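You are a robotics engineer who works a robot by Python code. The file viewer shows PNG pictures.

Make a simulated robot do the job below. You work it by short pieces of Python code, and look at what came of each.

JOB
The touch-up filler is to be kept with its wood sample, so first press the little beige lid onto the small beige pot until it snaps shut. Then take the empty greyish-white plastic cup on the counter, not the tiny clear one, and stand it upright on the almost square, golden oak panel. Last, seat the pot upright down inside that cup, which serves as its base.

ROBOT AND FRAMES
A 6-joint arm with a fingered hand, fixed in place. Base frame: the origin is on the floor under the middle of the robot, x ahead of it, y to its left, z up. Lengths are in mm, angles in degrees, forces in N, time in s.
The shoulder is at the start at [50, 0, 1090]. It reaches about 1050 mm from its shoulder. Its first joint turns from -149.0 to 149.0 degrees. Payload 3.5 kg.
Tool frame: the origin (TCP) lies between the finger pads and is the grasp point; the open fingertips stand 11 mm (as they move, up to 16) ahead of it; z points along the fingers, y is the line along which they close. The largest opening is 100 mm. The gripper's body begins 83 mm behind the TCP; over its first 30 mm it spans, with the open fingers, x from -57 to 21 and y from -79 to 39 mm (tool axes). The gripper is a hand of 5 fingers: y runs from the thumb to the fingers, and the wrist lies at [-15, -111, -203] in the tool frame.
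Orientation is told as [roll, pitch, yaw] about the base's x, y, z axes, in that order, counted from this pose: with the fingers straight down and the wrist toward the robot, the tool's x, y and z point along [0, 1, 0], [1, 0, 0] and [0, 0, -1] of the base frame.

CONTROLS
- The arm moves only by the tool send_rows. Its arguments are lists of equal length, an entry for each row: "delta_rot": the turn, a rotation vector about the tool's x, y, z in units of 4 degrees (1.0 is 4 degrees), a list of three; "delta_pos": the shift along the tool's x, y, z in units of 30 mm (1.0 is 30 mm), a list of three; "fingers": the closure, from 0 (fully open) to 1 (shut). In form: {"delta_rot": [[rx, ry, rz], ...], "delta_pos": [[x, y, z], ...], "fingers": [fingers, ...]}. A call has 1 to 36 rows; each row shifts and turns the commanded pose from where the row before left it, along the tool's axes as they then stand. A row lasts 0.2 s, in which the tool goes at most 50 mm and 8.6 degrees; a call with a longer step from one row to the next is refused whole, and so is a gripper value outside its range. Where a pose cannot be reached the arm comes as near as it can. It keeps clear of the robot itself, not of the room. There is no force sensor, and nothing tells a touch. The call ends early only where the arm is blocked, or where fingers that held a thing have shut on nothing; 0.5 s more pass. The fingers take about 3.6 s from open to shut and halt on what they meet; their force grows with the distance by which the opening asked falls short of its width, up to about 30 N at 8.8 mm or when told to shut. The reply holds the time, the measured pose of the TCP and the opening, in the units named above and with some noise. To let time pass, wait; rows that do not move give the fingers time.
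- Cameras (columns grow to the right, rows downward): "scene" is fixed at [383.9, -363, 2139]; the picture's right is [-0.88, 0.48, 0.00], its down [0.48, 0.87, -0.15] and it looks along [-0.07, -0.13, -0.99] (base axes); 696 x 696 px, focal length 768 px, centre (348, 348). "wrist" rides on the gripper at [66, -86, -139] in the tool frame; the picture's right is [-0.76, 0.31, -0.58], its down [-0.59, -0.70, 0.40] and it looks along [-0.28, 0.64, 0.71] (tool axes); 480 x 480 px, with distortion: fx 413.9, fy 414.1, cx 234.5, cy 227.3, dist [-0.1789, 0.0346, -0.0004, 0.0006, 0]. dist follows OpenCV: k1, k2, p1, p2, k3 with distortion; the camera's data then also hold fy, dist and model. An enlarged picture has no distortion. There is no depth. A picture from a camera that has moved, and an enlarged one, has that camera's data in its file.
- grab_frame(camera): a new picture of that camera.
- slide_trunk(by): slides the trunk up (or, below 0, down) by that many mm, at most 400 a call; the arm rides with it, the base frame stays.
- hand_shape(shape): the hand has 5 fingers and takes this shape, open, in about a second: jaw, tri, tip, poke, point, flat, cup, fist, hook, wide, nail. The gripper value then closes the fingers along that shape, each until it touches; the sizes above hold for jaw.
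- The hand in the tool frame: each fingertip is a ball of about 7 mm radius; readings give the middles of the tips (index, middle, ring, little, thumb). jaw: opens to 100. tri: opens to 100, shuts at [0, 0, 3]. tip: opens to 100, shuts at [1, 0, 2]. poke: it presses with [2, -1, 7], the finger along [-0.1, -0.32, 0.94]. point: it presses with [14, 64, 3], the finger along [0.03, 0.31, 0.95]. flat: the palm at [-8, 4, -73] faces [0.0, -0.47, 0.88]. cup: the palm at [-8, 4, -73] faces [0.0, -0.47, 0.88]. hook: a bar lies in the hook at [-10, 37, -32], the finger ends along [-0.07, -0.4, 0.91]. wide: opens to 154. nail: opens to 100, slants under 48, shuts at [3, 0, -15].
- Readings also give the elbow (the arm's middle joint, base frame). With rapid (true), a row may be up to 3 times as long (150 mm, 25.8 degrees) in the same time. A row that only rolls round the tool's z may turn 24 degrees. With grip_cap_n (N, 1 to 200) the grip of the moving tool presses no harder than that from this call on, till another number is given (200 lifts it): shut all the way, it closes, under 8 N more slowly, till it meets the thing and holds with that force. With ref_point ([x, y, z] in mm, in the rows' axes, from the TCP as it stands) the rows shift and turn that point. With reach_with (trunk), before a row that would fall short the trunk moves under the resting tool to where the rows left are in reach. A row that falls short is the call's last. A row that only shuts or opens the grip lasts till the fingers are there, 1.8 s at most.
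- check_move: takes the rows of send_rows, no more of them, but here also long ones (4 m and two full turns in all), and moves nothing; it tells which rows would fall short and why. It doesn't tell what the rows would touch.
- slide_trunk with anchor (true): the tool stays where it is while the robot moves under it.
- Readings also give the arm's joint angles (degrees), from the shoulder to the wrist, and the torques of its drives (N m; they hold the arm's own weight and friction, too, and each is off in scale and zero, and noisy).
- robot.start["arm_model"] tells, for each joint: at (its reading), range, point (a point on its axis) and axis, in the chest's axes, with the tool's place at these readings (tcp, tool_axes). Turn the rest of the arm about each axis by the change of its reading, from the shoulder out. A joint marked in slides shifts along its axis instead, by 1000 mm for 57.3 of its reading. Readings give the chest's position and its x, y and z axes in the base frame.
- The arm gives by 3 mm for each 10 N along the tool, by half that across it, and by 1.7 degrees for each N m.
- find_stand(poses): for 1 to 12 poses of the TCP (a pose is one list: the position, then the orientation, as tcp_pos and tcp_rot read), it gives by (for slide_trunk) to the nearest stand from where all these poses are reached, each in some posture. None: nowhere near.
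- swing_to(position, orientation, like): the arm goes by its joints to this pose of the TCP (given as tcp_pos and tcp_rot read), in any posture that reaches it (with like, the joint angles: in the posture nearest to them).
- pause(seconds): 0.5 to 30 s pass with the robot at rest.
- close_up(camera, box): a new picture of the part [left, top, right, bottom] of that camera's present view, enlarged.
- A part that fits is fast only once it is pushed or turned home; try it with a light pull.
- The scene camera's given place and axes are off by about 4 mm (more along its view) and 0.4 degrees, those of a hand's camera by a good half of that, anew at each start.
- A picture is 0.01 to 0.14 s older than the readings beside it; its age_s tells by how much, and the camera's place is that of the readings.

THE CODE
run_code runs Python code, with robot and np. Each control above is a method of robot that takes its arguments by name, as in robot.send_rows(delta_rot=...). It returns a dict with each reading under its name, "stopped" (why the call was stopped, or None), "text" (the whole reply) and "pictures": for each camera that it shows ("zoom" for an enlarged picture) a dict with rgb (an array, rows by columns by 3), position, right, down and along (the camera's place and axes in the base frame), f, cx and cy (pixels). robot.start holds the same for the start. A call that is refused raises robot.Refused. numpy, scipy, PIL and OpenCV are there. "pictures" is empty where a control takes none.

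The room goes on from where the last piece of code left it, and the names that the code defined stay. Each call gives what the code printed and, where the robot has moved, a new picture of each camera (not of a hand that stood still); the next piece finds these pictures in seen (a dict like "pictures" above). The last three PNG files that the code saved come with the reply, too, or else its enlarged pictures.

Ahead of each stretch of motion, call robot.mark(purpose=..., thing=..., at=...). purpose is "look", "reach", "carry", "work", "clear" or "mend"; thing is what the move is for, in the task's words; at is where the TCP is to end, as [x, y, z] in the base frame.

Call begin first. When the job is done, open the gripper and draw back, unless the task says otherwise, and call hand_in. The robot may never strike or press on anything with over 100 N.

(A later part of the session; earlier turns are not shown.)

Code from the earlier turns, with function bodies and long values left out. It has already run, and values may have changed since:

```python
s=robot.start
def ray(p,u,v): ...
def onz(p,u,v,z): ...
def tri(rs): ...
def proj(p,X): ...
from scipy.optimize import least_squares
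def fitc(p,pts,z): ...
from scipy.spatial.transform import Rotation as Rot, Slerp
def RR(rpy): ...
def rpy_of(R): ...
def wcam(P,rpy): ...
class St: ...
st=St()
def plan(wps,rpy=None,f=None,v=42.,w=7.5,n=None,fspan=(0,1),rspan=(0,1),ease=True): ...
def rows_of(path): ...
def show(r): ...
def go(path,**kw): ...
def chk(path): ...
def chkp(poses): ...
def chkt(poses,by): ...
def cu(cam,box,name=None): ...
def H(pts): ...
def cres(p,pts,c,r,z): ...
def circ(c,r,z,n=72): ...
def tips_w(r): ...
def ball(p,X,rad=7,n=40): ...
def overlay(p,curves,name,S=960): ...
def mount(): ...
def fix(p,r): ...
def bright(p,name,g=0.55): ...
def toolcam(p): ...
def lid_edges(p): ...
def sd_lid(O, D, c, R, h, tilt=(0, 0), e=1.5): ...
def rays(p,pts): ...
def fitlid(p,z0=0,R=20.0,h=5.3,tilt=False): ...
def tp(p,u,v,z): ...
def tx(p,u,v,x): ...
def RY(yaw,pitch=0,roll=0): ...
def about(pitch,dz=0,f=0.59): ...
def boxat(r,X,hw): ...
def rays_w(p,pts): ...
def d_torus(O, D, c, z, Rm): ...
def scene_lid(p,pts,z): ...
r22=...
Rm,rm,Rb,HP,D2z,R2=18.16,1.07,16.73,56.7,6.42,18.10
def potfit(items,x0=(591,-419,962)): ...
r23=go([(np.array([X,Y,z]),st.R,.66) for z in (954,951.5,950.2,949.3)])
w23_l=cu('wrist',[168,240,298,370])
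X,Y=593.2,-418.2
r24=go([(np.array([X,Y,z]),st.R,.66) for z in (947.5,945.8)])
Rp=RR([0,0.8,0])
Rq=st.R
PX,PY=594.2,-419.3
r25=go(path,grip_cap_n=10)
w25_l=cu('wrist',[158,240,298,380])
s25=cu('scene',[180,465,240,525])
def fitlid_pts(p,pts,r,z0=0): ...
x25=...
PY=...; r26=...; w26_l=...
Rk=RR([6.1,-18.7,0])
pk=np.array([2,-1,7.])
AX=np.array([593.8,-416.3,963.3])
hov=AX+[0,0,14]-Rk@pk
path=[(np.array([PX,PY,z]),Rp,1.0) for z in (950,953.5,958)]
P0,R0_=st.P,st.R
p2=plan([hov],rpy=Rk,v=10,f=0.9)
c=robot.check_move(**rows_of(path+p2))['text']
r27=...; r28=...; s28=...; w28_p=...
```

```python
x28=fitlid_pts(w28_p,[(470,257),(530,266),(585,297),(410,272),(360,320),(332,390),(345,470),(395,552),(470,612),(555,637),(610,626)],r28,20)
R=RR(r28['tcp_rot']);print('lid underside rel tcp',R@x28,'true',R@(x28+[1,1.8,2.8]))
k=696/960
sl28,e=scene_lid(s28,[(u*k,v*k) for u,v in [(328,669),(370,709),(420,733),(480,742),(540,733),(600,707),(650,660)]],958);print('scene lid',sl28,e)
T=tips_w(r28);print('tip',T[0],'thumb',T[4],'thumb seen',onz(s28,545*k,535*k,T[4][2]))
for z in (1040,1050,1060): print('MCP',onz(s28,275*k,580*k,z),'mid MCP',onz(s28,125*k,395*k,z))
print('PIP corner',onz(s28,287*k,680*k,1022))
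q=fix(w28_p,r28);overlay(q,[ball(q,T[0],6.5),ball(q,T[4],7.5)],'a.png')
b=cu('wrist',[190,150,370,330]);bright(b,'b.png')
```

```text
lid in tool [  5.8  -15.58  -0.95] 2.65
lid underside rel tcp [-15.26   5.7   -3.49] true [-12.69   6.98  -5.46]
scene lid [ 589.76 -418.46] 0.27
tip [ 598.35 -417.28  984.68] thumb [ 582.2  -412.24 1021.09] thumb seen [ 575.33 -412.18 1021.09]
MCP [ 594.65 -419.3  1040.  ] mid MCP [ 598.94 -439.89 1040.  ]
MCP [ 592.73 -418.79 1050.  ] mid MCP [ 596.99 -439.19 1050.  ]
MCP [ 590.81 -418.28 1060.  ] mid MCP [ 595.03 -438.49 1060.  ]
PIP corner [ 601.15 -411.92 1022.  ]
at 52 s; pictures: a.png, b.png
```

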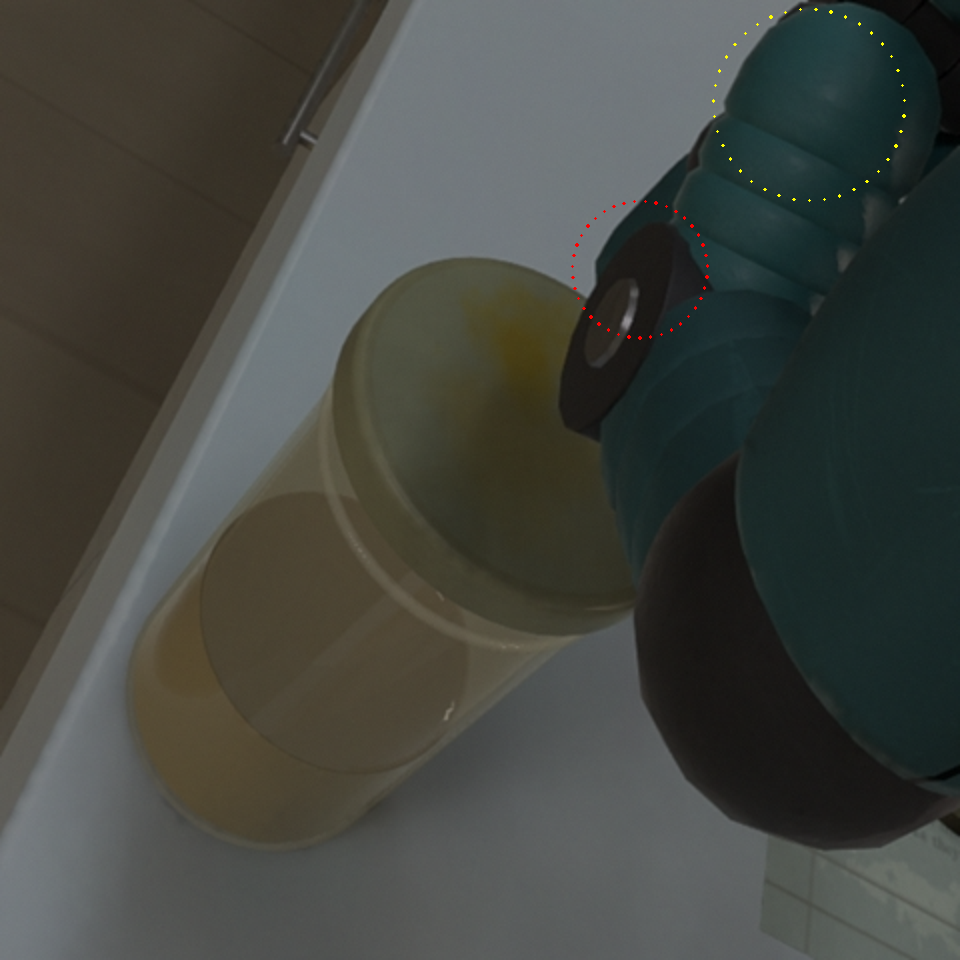

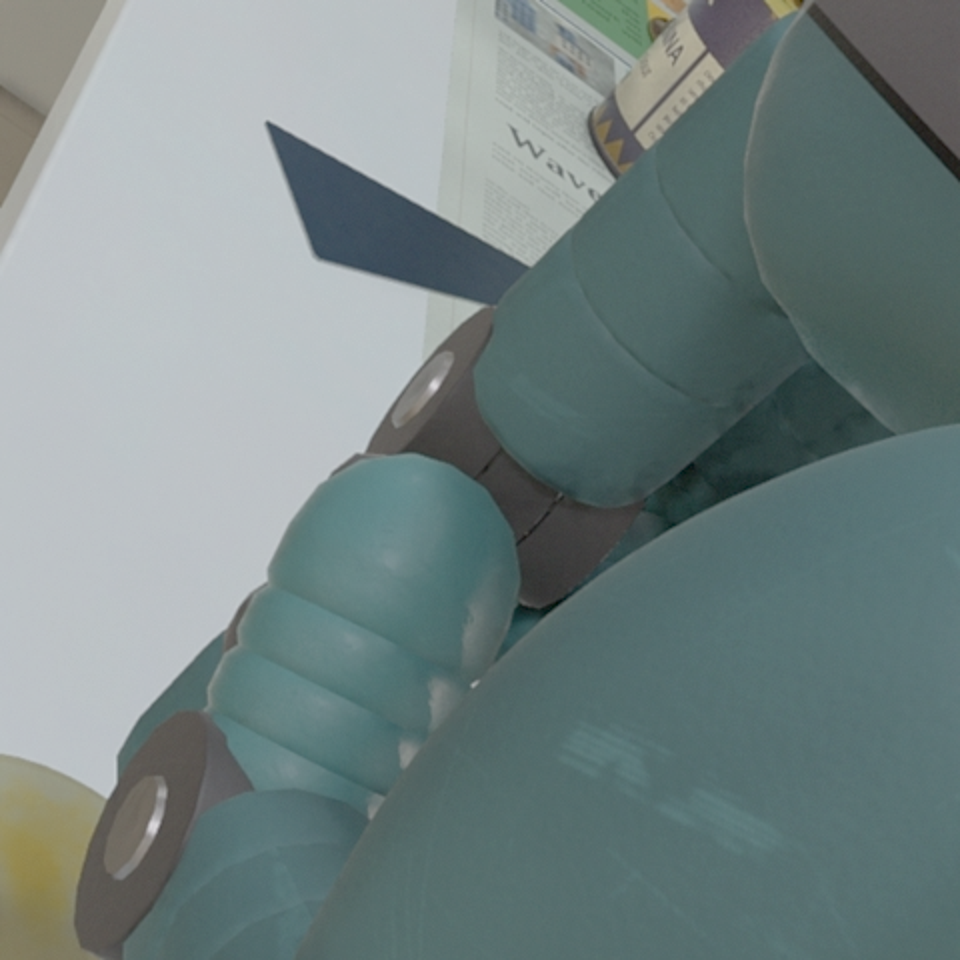

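```python
def fitlid_pts(p,pts,r,x0):
    O,D=rays(p,H(pts));up=RR(r['tcp_rot']).T@[0,0,-1.];ax=np.cross([0,0,1.],up);tl=np.degrees(ax/max(1e-9,np.linalg.norm(ax))*np.arccos(up[2]))[:2]
    best=None
    for dx in (0,-5,5):
        for dy in (0,-5,5):
            o=least_squares(lambda x:sd_lid(O,D,x,20,5.3,tl),np.array(x0,float)+[dx,dy,0.1])
            if best is None or o.cost<best.cost: best=o
    print('lid in tool',best.x,np.abs(best.fun).max().round(2));return best.x
lp28=[(470,257),(530,266),(585,297),(410,272),(360,320),(332,390),(345,470),(395,552),(470,612),(555,637),(610,626)]
x28=fitlid_pts(w28_p,lp28,r28,[0,-7,28])
rel=R@(x28+[1,1.8,2.8]-np.array([2.0,5.7,1.5]));print('lid underside rel. to ball centre',rel)
xp28,_=potfit([('r2',q,[(326,430),(345,520),(395,590),(460,635),(520,648)]),('b',q,[(127,690),(145,765),(200,825),(275,851),(330,835),(140,635)]),('liq',q,[(200,600),(225,528),(305,491),(220,680),(280,748),(360,773),(430,750),(467,680)])])
L28=np.array(r28['tcp_pos'])+R@x28;print('lid - rim centre',L28-xp28)
if np.linalg.norm(rel[:2]-[-3.3,0.3])<2.5:
    KX,KY=st.P[:2]+0.5*(rel[:2]+[-3.3,0.3])
    zc=st.P[2]+rel[2]+5.4+6.8;print('contact z',zc)
    Cw=Rk@np.diag([.15,.15,.3])@Rk.T;dF=Cw@[0,0,-1.];dF[2]-=0.2;print(dF)
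    K0=np.array([KX,KY,zc])
    path=[(K0+[0.8,0,9],Rk,0.),(K0+[0,0,3],Rk,0.)]+[(K0+dF*F,Rk,0.) for F in (0,5,10,15,20)]
    r29=go(path)
    w29_p=cu('wrist',[90,235,290,435],'a.png')
    s29=cu('scene',[180,465,240,525]);overlay(s29,[circ(sl28,20.12,958),circ(sl28,16.7,902)],'b.png')
```

```text
lid in tool [-1.19 -6.92 22.2 ] 0.19
lid underside rel. to ball centre [ -2.72   0.32 -25.82]
pot [ 592.97 -418.55  961.7 ] 0.15
lid - rim centre [-0.55  0.22 -0.25]
contact z 970.389959947708
[ 0.05  0.02 -0.48]
cmd [ 590.47 -418.42  960.73] [  6.1 -18.7   0. ] 0.0 rows 7
  t 53.7
  stopped None
  tcp_pos [588.1, -419.5, 966.0]
  tcp_rot [6.2, -19.0, -0.1]
  grip_width 0.0
  fingertips [[2.8, 1.9, -0.4], [-8.8, -12.0, -31.7], [-23.7, -16.8, -41.3], [-34.7, -16.4, -49.0], [6.1, -2.7, -39.1]]
  joint angles [50.9, 83.0, 0.0, 6.4, 54.5, -58.5, -69.4]
  joint torques [-0.07, 5.61, 0.25, -1.56, -1.52, -0.38, -0.16]
  chest position [-1.4, 0.3, 1191.3]
at 54 s; pictures: scene, wrist, a.png, b.png
```

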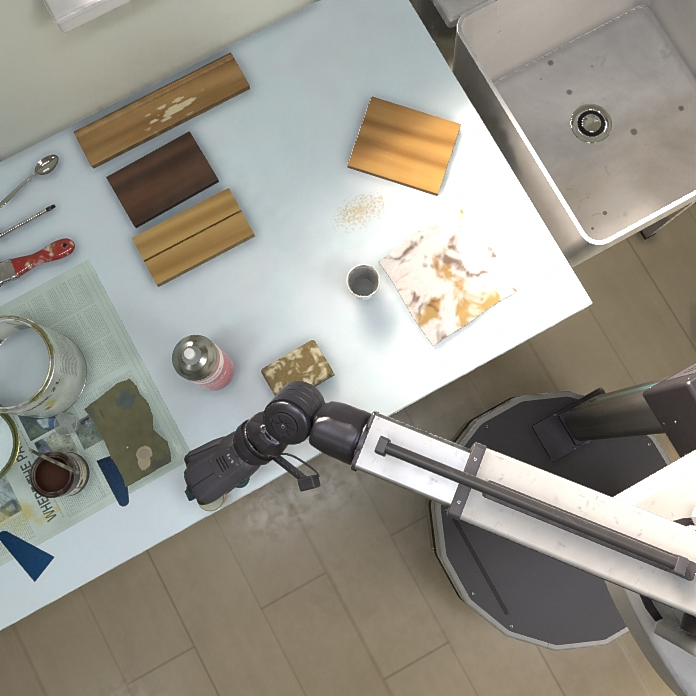

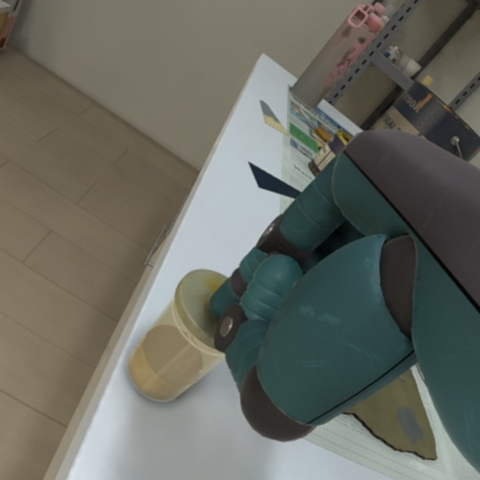

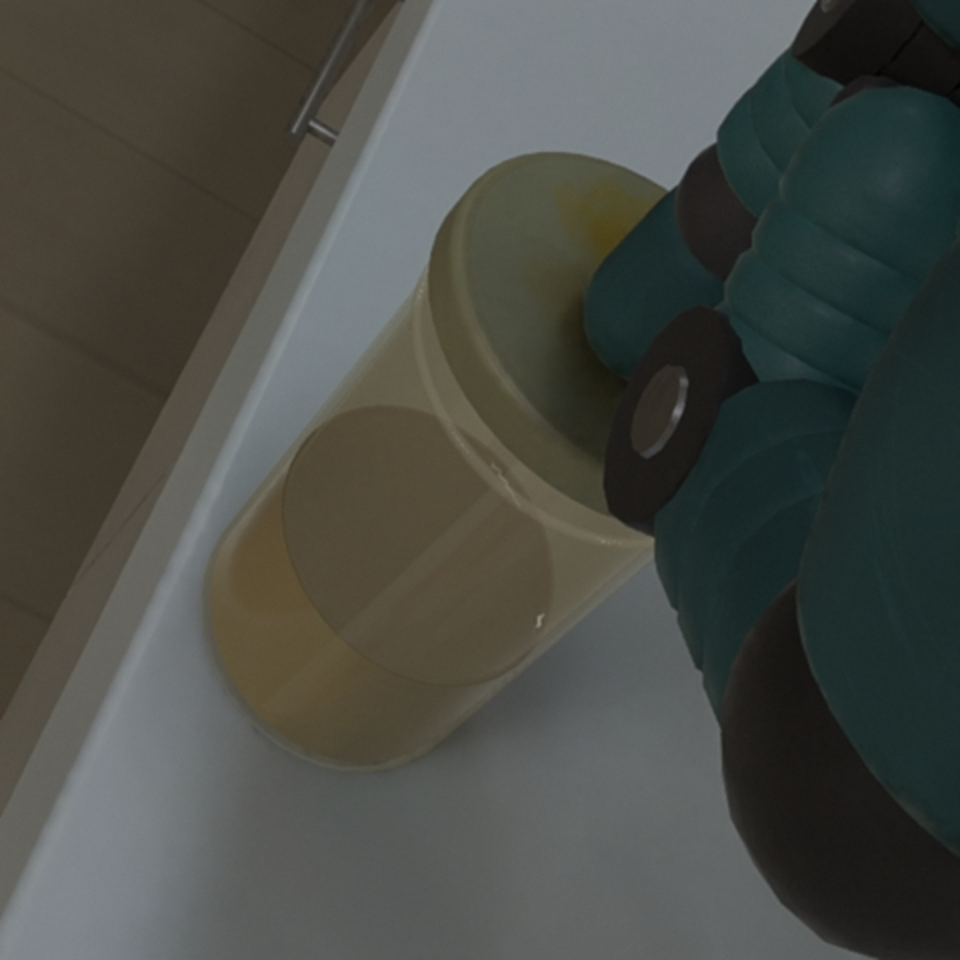

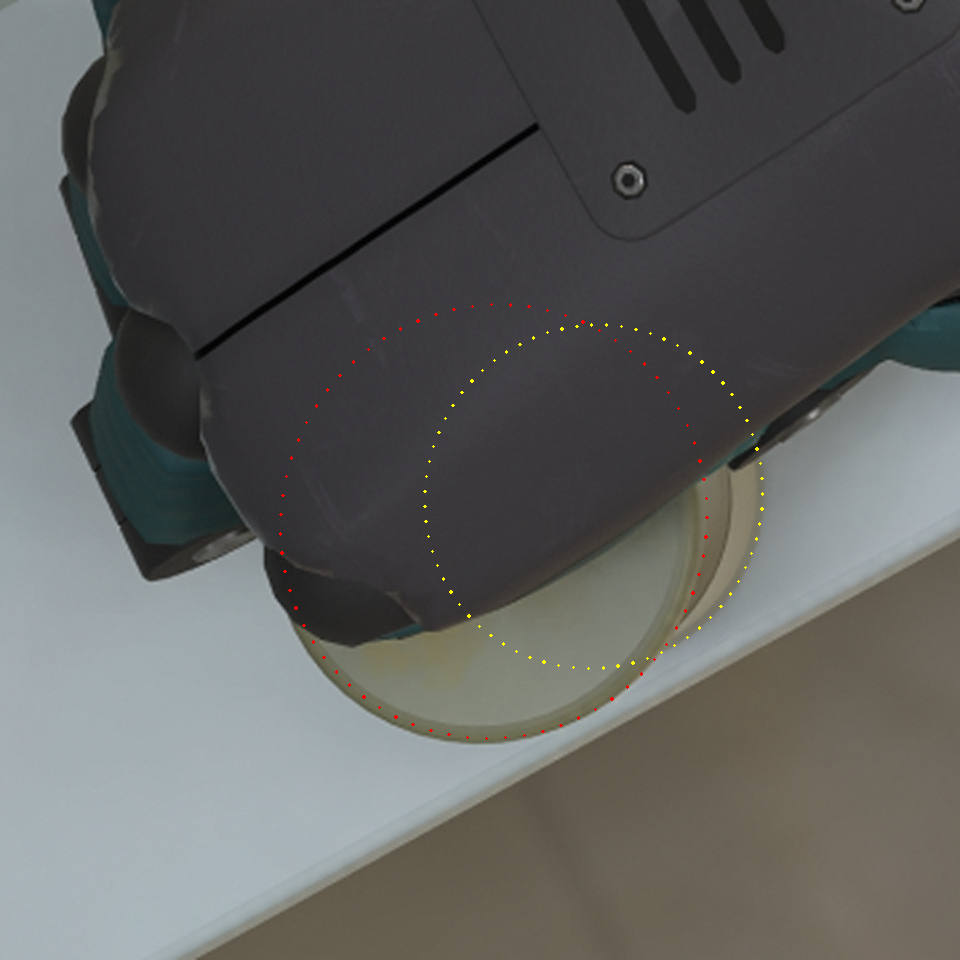

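```python
am=s['arm_model']
def fk(q):
    Rt=np.eye(3);pt=np.zeros(3);axs=[]
    for i in range(7):
        a=np.array(am['axis'][i]);p=np.array(am['point'][i]);d=q[i]-am['at'][i]
        axs.append((Rt@p+pt,Rt@a))
        if not a.any(): continue
        a=a/np.linalg.norm(a)
        if am['slides'][i]: pt=pt+Rt@a*d*1000/57.3
        else:
            M=Rot.from_rotvec(a*d,degrees=True).as_matrix();pt=pt+Rt@(p-M@p);Rt=Rt@M
    return axs,Rt@np.array(am['tcp'])+pt
def force(r,rfree,off=(0,0,0)):
    axs,P=fk(r['joint angles']);P=P+off
    J=np.array([a if am['slides'][i] else np.cross(a,(P-p)/1000) for i,(p,a) in enumerate(axs)])
    dt=np.array(r['joint torques'])-np.mean([x['joint torques'] for x in rfree],0)
    dt[3]-=0.5*(r['joint angles'][1]-rfree[0]['joint angles'][1])
    w=1/np.array([.3,.4,99,.4,.06,.06,.05])
    F=np.linalg.lstsq(-J*w[:,None],dt*w,rcond=None)[0];print('force on hand',F,'res',(-J@F-dt));return F
force(r29,[r27,r28],(2,3,-6));force(r26,[r25],(0,4,11));force(r24,[r22,r23],(0,2,14))
def depth(p,r,lp,items,x0):
    x=fitlid_pts(p,lp,r,x0);q=fix(p,r);L=np.array(r['tcp_pos'])+RR(r['tcp_rot'])@x
    xp,f=potfit([(k,q,pts) for k,pts in items],L)
    o=least_squares(lambda z:f([L[0],L[1],z[0]]),[L[2]]);print('lid',L,'lid - rim',L-xp,'coaxial dz',L[2]-o.x[0])
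it28=[('r2',[(326,430),(345,520),(395,590),(460,635),(520,648)]),('b',[(127,690),(145,765),(200,825),(275,851),(330,835),(140,635)]),('liq',[(200,600),(225,528),(305,491),(220,680),(280,748),(360,773),(430,750),(467,680)])]
depth(w28_p,r28,lp28,it28,[0,-7,22])
depth(w29_p,r29,[(552,151),(610,161),(665,187),(495,166),(450,212),(428,280),(445,360),(490,437),(550,488),(605,515)],[('r2',[(418,330),(435,402),(485,470),(550,520),(620,543)]),('b',[(204,600),(225,675),(280,745),(360,772),(420,757),(215,550)]),('liq',[(282,510),(305,440),(385,404),(303,590),(365,660),(450,686),(515,666),(553,590)])],[0,0,4])
w29_z=cu('wrist',[160,260,260,360]);bright(w29_z,'a.png',.7)
```

```text
force on hand [-0.69 -0.66 15.97] res [-0.6   0.81 -0.05 -0.29 -0.08  0.03 -0.04]
force on hand [-2.45 -0.06  7.08] res [-0.39  0.29  0.2  -0.05 -0.04  0.   -0.09]
force on hand [0.2  0.58 2.5 ] res [-0.26  0.21  0.31  0.05 -0.03 -0.01 -0.02]
lid in tool [-1.19 -6.92 22.2 ] 0.19
pot [ 592.97 -418.55  961.7 ] 0.15
lid [ 592.43 -418.33  961.45] lid - rim [-0.55  0.22 -0.25] coaxial dz -1.0401107529644378
lid in tool [0.07 0.03 6.79] 0.26
pot [ 591.36 -419.15  959.64] 0.14
lid [ 590.32 -418.7   959.64] lid - rim [-1.04  0.45 -0.  ] coaxial dz -1.3274488858702398
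at 54 s; pictures: a.png
```

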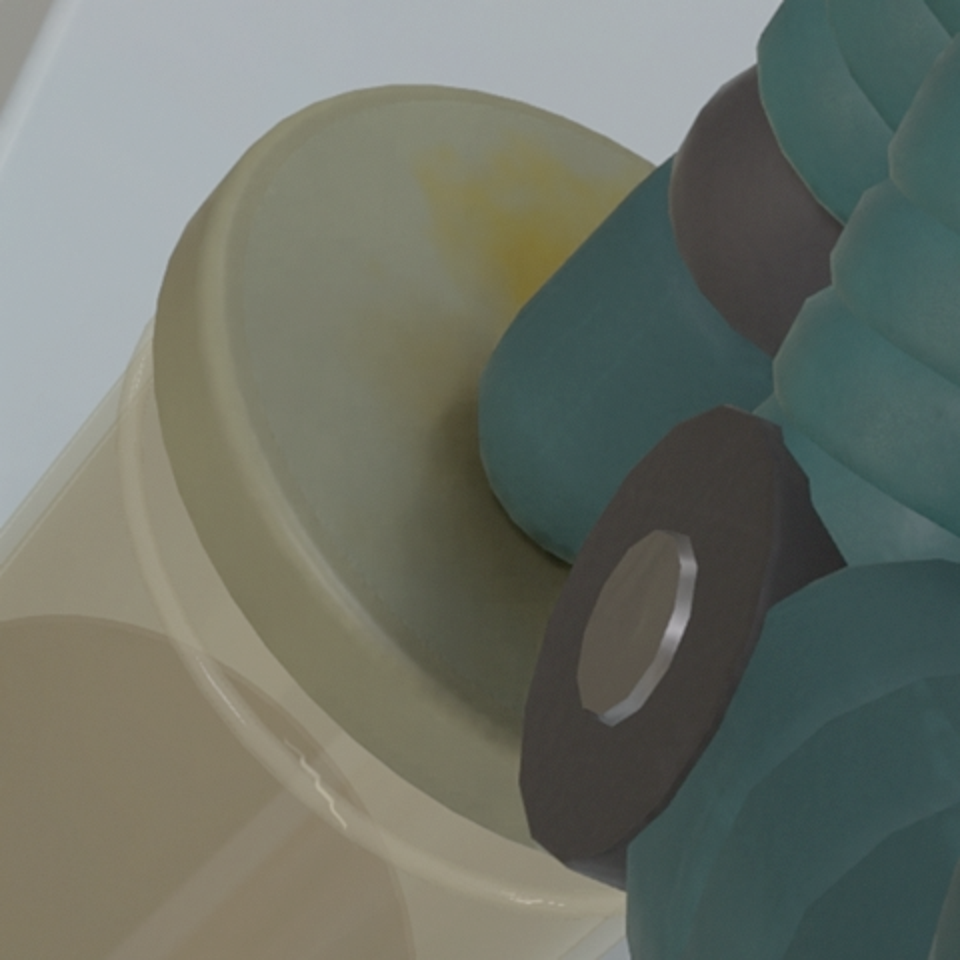

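```python
r30=go([(K0+dF*F,Rk,0.) for F in (24,28,32,36)])
force(r30,[r27,r28],(2,3,-6))
w30_p=cu('wrist',[90,235,290,435],'a.png')
s30=cu('scene',[180,465,240,525]);overlay(s30,[circ(sl28,20.12,958),circ(sl28,16.7,902)],'b.png')
w30_z=cu('wrist',[160,260,260,360]);bright(w30_z,'c.png',.7)
```

```text
cmd [ 591.19 -418.18  953.  ] [  6.1 -18.7   0. ] 0.0 rows 4
  t 55.0
  stopped None
  tcp_pos [588.4, -419.2, 965.8]
  tcp_rot [6.0, -19.5, -0.3]
  grip_width 0.0
  fingertips [[2.8, 1.9, -0.4], [-8.8, -12.0, -31.7], [-23.7, -16.8, -41.3], [-34.7, -16.4, -49.0], [6.1, -2.7, -39.1]]
  joint angles [50.8, 82.7, 0.0, 6.4, 55.1, -58.2, -69.8]
  joint torques [-1.87, -4.73, 0.06, 0.2, -3.93, -1.09, -0.35]
  chest position [-3.8, 1.4, 1190.3]
force on hand [-2.05 -2.27 32.52] res [-0.24  0.03  0.14 -0.37 -0.    0.03 -0.09]
at 55 s; pictures: scene, wrist, a.png, b.png, c.png
```

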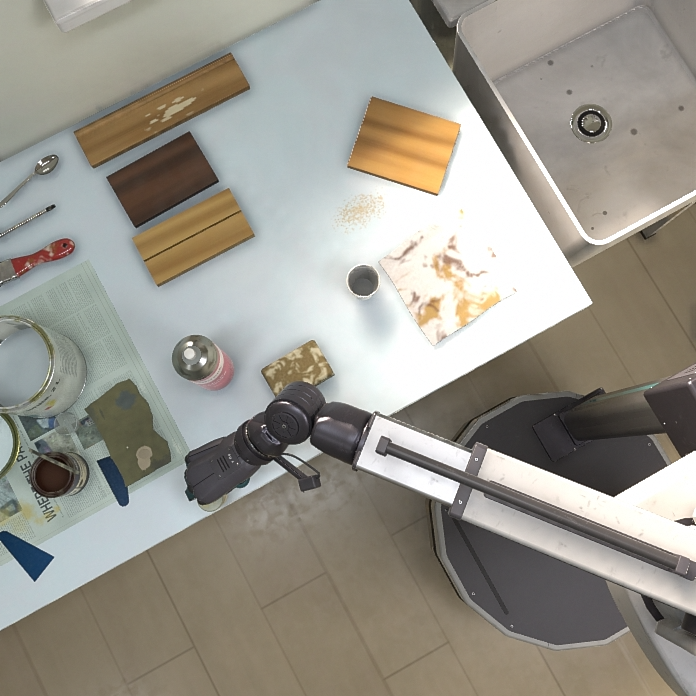

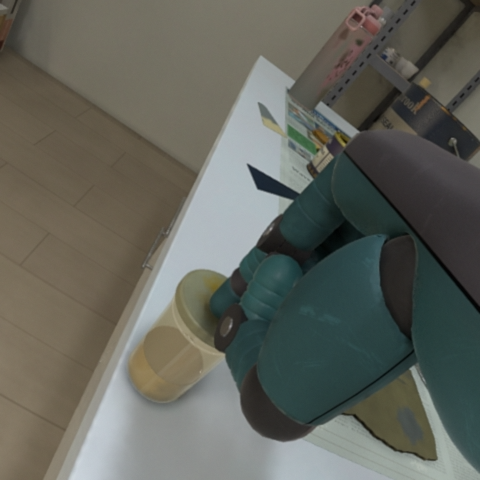

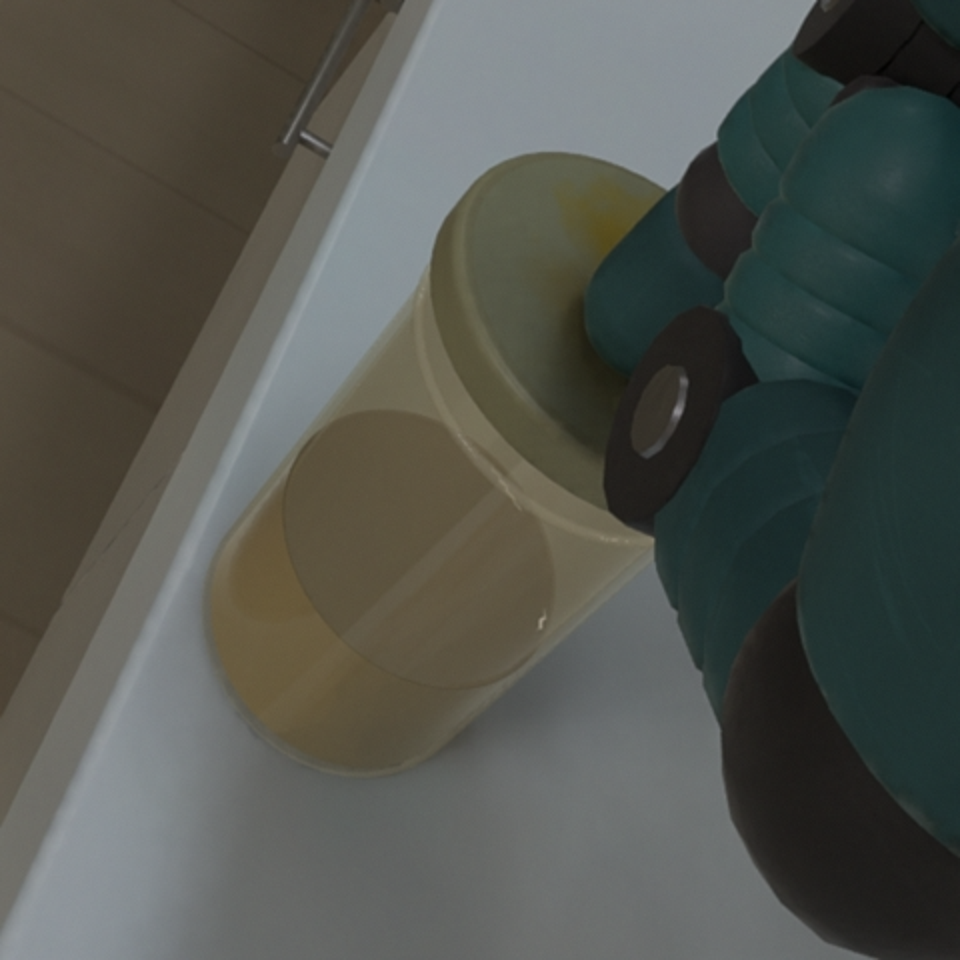

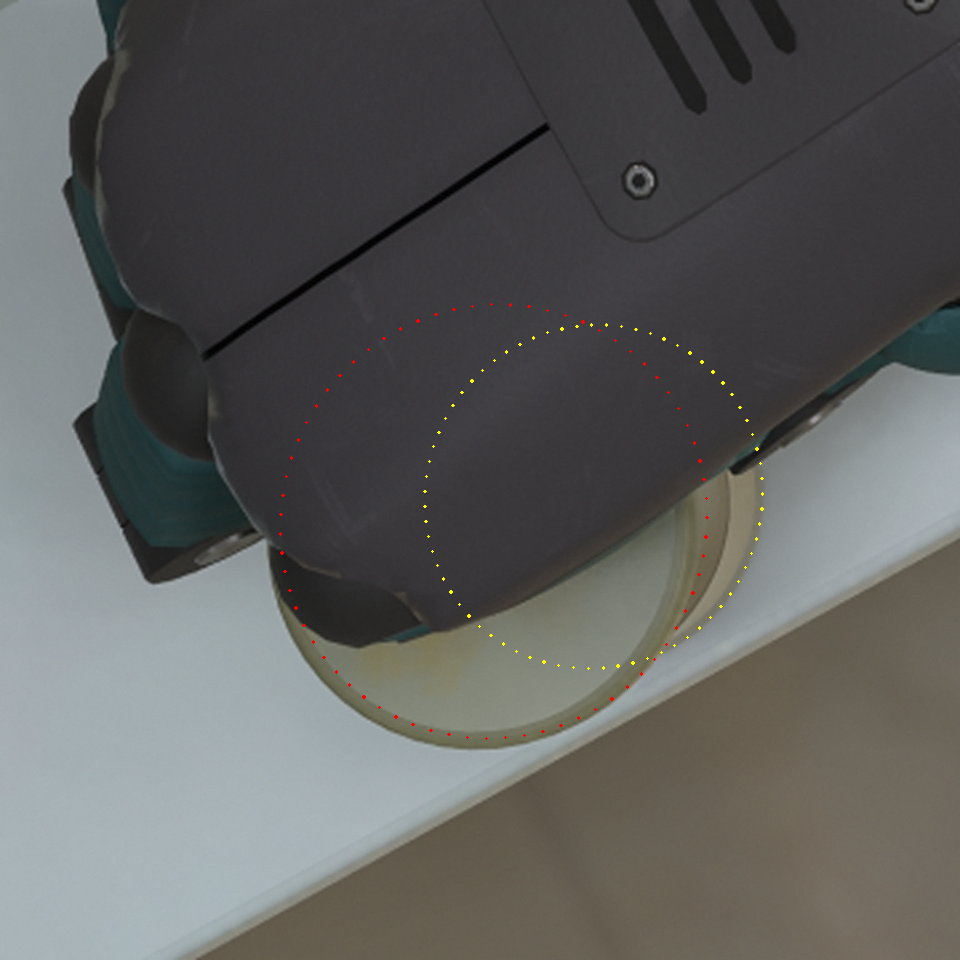

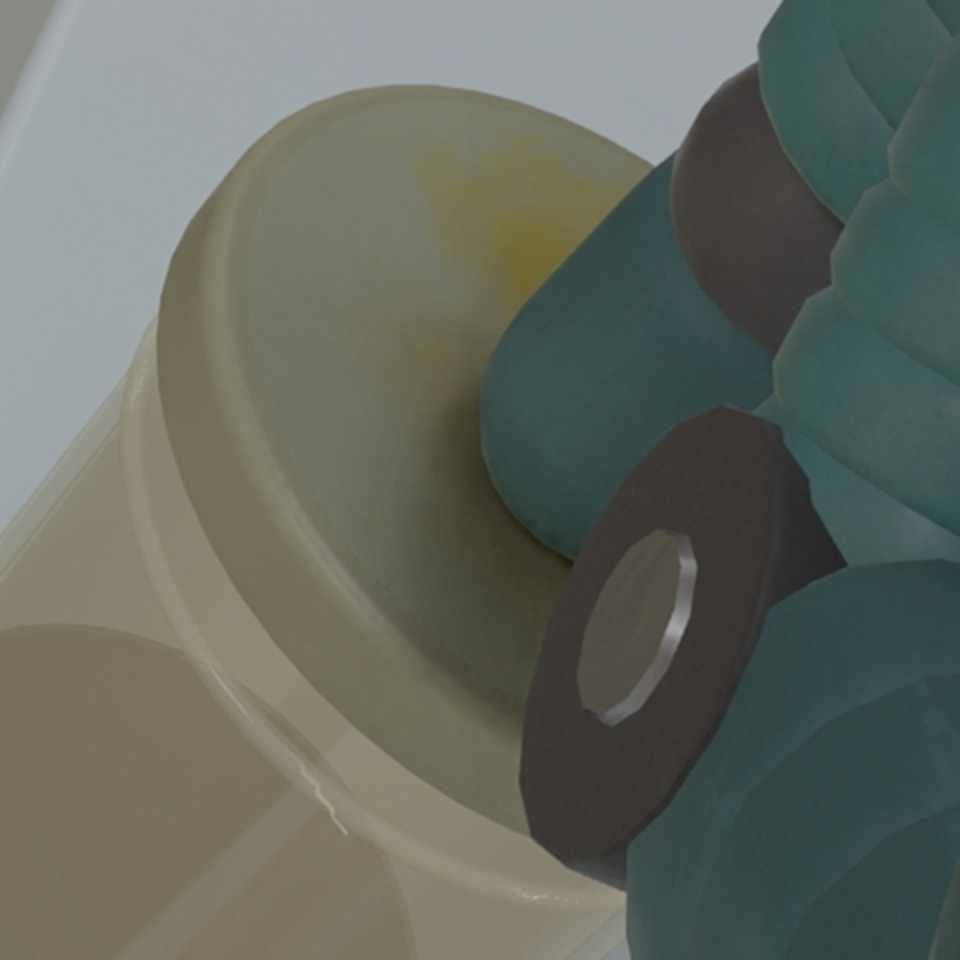

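```python
def gap(p,r,lp,ring,x0):
    x=fitlid_pts(p,lp,r,x0);q=fix(p,r);L=np.array(r['tcp_pos'])+RR(r['tcp_rot'])@x
    O,D=rays_w(q,H(ring));o=least_squares(lambda z:d_torus(O,D,L[:2],z[0],R2),[L[2]-5]);print('   lid',L,'underside above ring',L[2]-o.x[0],o.fun)
gap(w23_l,r23,[(490,77),(590,95),(390,96),(270,180),(180,430),(200,565),(250,660),(320,735),(847,500),(820,340),(770,235),(810,680),(720,780),(620,820)],[(168,430),(178,350),(180,550),(230,665),(295,735)],[1,-2,-12])
gap(w25_l,r25,[(400,131),(480,143),(548,179),(320,148),(245,194),(175,277),(134,450),(155,570),(225,682),(310,746),(705,398)],[(124,450),(138,565),(190,665),(260,730),(330,766)],[2,-2,-1])
gap(w26_l,r26,[(500,56),(570,68),(420,71),(330,125),(262,215),(228,380),(248,500),(310,610),(385,677),(822,440),(803,315),(765,235),(805,565),(750,652)],[(215,380),(230,490),(285,605),(365,682)],[2,-2,-11])
gap(w28_p,r28,lp28,it28[0][1],[0,-7,22])
gap(w29_z,r29,[(415,84),(530,105),(650,161),(310,103),(230,168),(165,268),(154,380),(195,540),(290,680),(400,780),(520,845)],[(128,450),(160,590),(235,712),(390,850),(530,899)],[0,0,7])
gap(w30_z,r30,[(415,85),(530,107),(650,163),(310,104),(232,168),(168,268),(158,380),(197,537),(290,677),(400,776),(520,842)],[(130,450),(162,590),(237,712),(390,848),(535,896)],[0,0,7])
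```

```text
lid in tool [  1.64  -2.43 -12.87] 0.3
   lid [ 590.29 -417.9   962.56] underside above ring 5.310485456677611 [-0.12 -0.01  0.01  0.13 -0.02]
lid in tool [ 2.37 -2.45 -1.15] 0.39
   lid [ 591.27 -417.43  961.89] underside above ring 5.092687991847129 [-0.16  0.1   0.12 -0.06 -0.05]
lid in tool [  2.47  -0.85 -10.75] 0.37
   lid [ 593.52 -417.92  961.15] underside above ring 4.885187827636059 [-0.2  -0.07  0.14  0.16]
lid in tool [-1.19 -6.92 22.2 ] 0.19
   lid [ 592.43 -418.33  961.45] underside above ring 5.430387093389527 [-0.31 -0.17  0.02  0.22  0.18]
lid in tool [-0.08  0.46  7.52] 0.12
   lid [ 590.97 -418.77  959.07] underside above ring 5.37594398961312 [-0.1  -0.04 -0.05  0.12  0.03]
lid in tool [-0.09  0.36  7.32] 0.17
   lid [ 591.18 -418.54  959.04] underside above ring 5.337508881749841 [-0.08  0.01  0.02  0.14 -0.12]
at 55 s; pictures: none, as the robot has not moved
```

```python
P=st.P.copy()
r31=go([(P+np.array(d),Rk,0.) for d in ([-.2,-.3,-2],[-.3,-.55,-4],[-.3,-.7,-6])])
force(r31,[r27,r28],(2,3,-6))
w31_p=cu('wrist',[90,235,290,435],'a.png')
s31=cu('scene',[180,465,240,525]);overlay(s31,[circ(sl28,20.12,958),circ(sl28,16.7,902)],'b.png')
w31_z=cu('wrist',[160,260,260,360]);bright(w31_z,'c.png',.7)
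```

```text
cmd [ 590.89 -418.88  947.  ] [  6.1 -18.7   0. ] 0.0 rows 3
  t 56.0
  stopped None
  tcp_pos [588.4, -418.9, 965.7]
  tcp_rot [6.1, -19.9, -0.3]
  grip_width 0.0
  fingertips [[2.0, 4.3, 1.1], [-8.8, -12.0, -31.7], [-23.7, -16.8, -41.3], [-34.7, -16.4, -49.0], [6.1, -2.7, -39.1]]
  joint angles [51.0, 82.5, 0.0, 6.4, 55.7, -58.0, -70.3]
  joint torques [-1.83, -14.1, 0.28, 3.63, -6.05, -1.32, -0.67]
  chest position [-4.2, 1.8, 1191.9]
force on hand [-3.33 -1.82 46.73] res [-0.57  0.2  -0.09 -0.79 -0.04  0.09 -0.03]
at 56 s; pictures: scene, wrist, a.png, b.png, c.png
```

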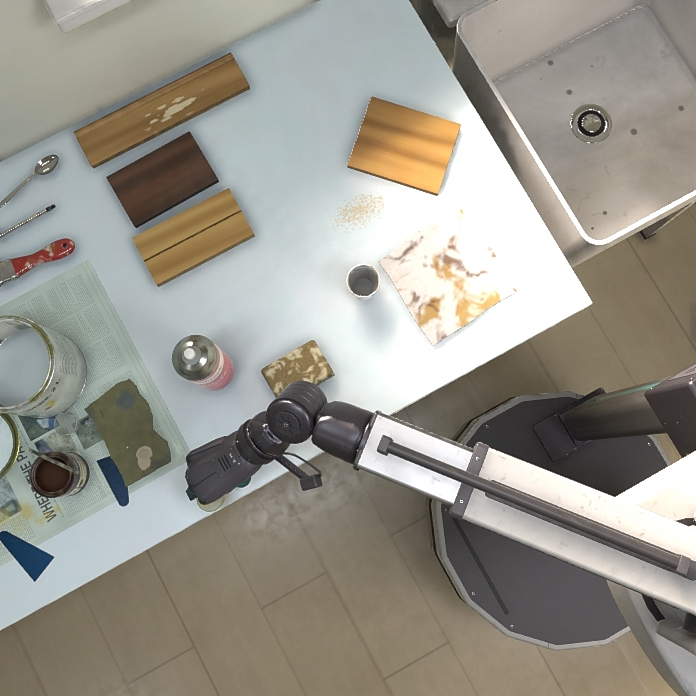

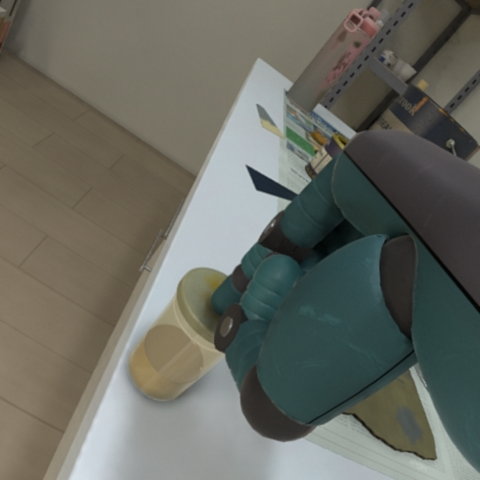

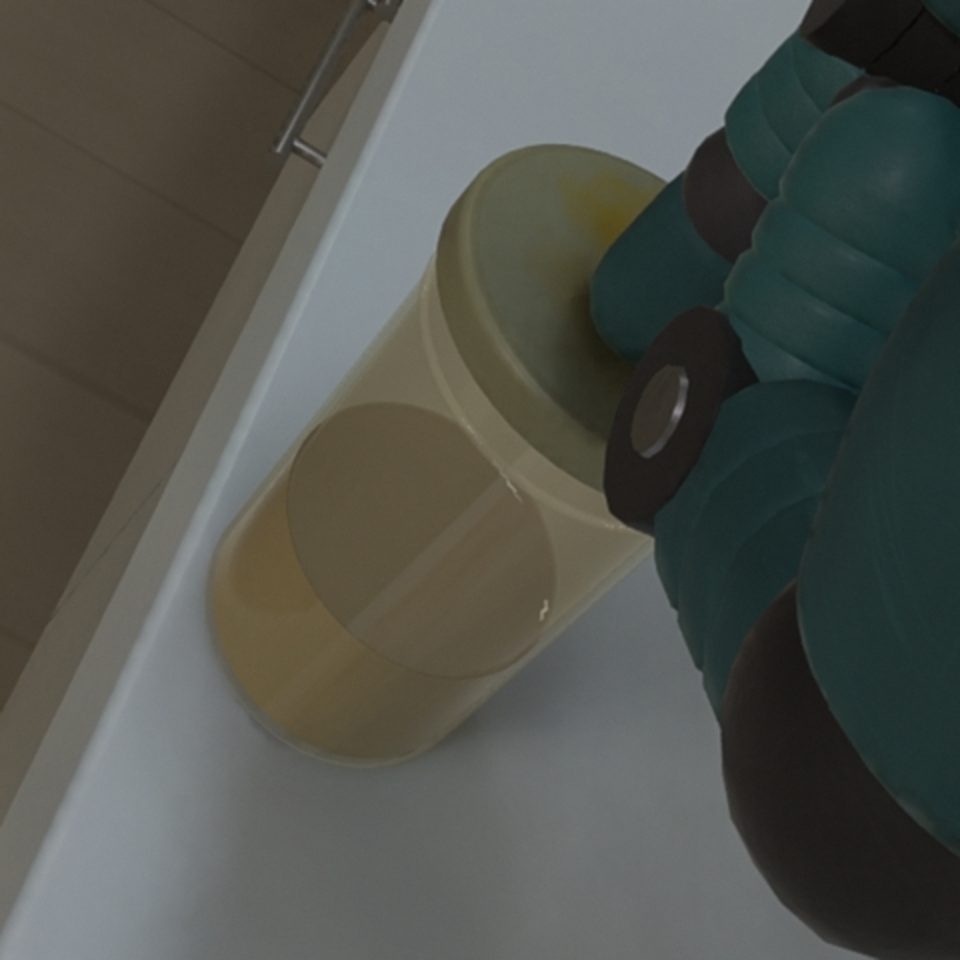

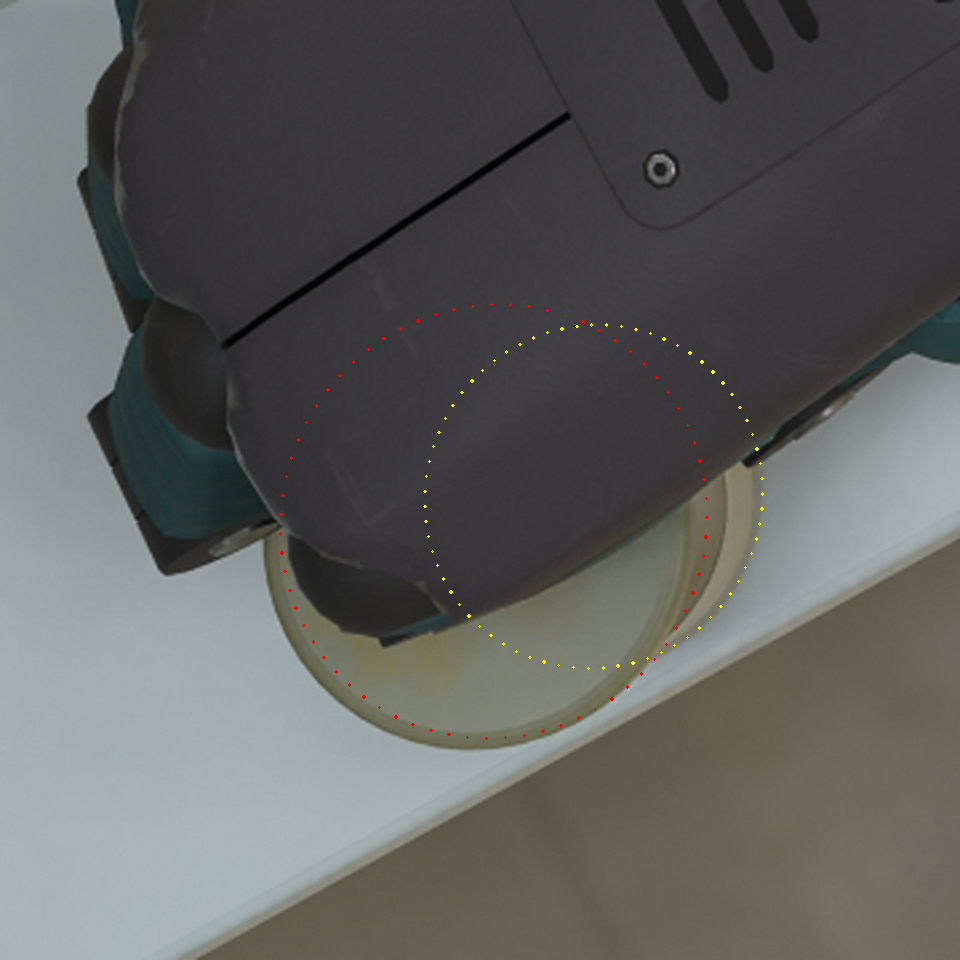

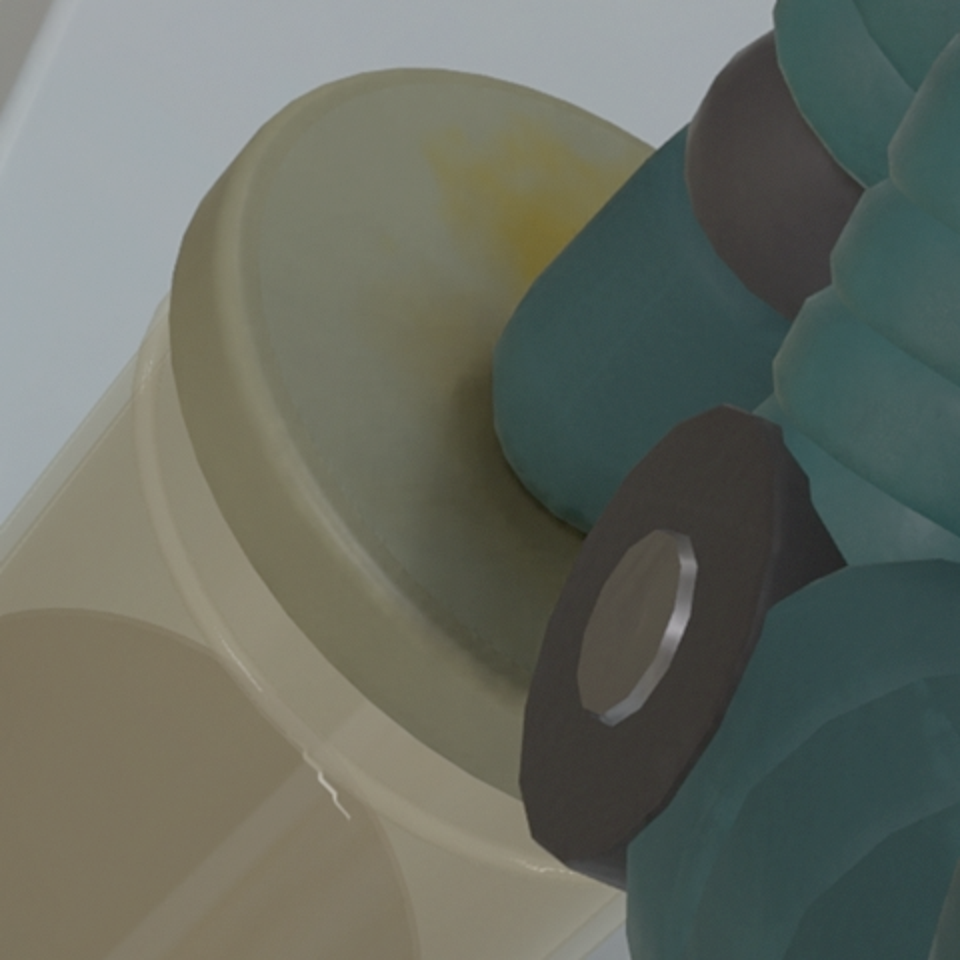

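```python
robot.mark(purpose='work',thing='little beige lid',at=[594.5,-417,964])
path=[(np.array(p,float),Rk,0.) for p in ([590.8,-418.6,953],[590.3,-418.6,960],[589.9,-418.7,966],[589.6,-418.7,971],[589.6,-418.7,977])]
P0=st.P;st.P=path[-1][0];p2=plan([[595.2,-416,990]],rpy=[0,0,0],v=10,w=8);st.P=P0
r32=go(path+p2)
r33=robot.hand_shape(shape='tri');show(r33);st.f=0.
w33_p=cu('wrist',[95,255,265,425],'a.png')
s33=cu('scene',[180,465,240,525]);overlay(s33,[circ(sl28,20.12,958),circ(sl28,16.7,902)],'b.png')
```

```text
cmd [ 595.2 -416.   990. ] [-0.  0. -0.] 0.0 rows 9
  t 58.4
  stopped None
  tcp_pos [594.0, -416.2, 988.3]
  tcp_rot [-0.1, 0.0, -0.3]
  grip_width 0.0
  fingertips [[3.1, 2.7, 0.8], [-8.8, -12.0, -31.7], [-23.7, -16.8, -41.3], [-34.7, -16.4, -49.0], [6.1, -2.7, -39.1]]
  joint angles [44.8, 90.1, 0.0, 7.5, 27.8, -64.7, -50.9]
  joint torques [0.62, 17.19, 0.44, -0.77, 0.58, 0.56, 0.03]
  chest position [-1.3, -0.3, 1190.4]
  t 59.3
  stopped None
  tcp_pos [594.1, -416.6, 987.9]
  tcp_rot [-0.1, 0.0, -0.3]
  grip_width 97.4
  fingertips [[7.8, 53.1, 0.3], [-8.6, 52.3, 5.1], [-23.7, -16.8, -41.3], [-34.7, -16.4, -49.0], [1.1, -54.3, 3.1]]
  joint angles [44.8, 90.1, 0.0, 7.5, 27.9, -64.6, -51.0]
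  joint torques [-0.42, 17.38, 0.3, -0.6, 0.55, 0.51, 0.06]
  chest position [-1.2, -0.3, 1190.4]
at 59 s; pictures: scene, wrist, a.png, b.png
```

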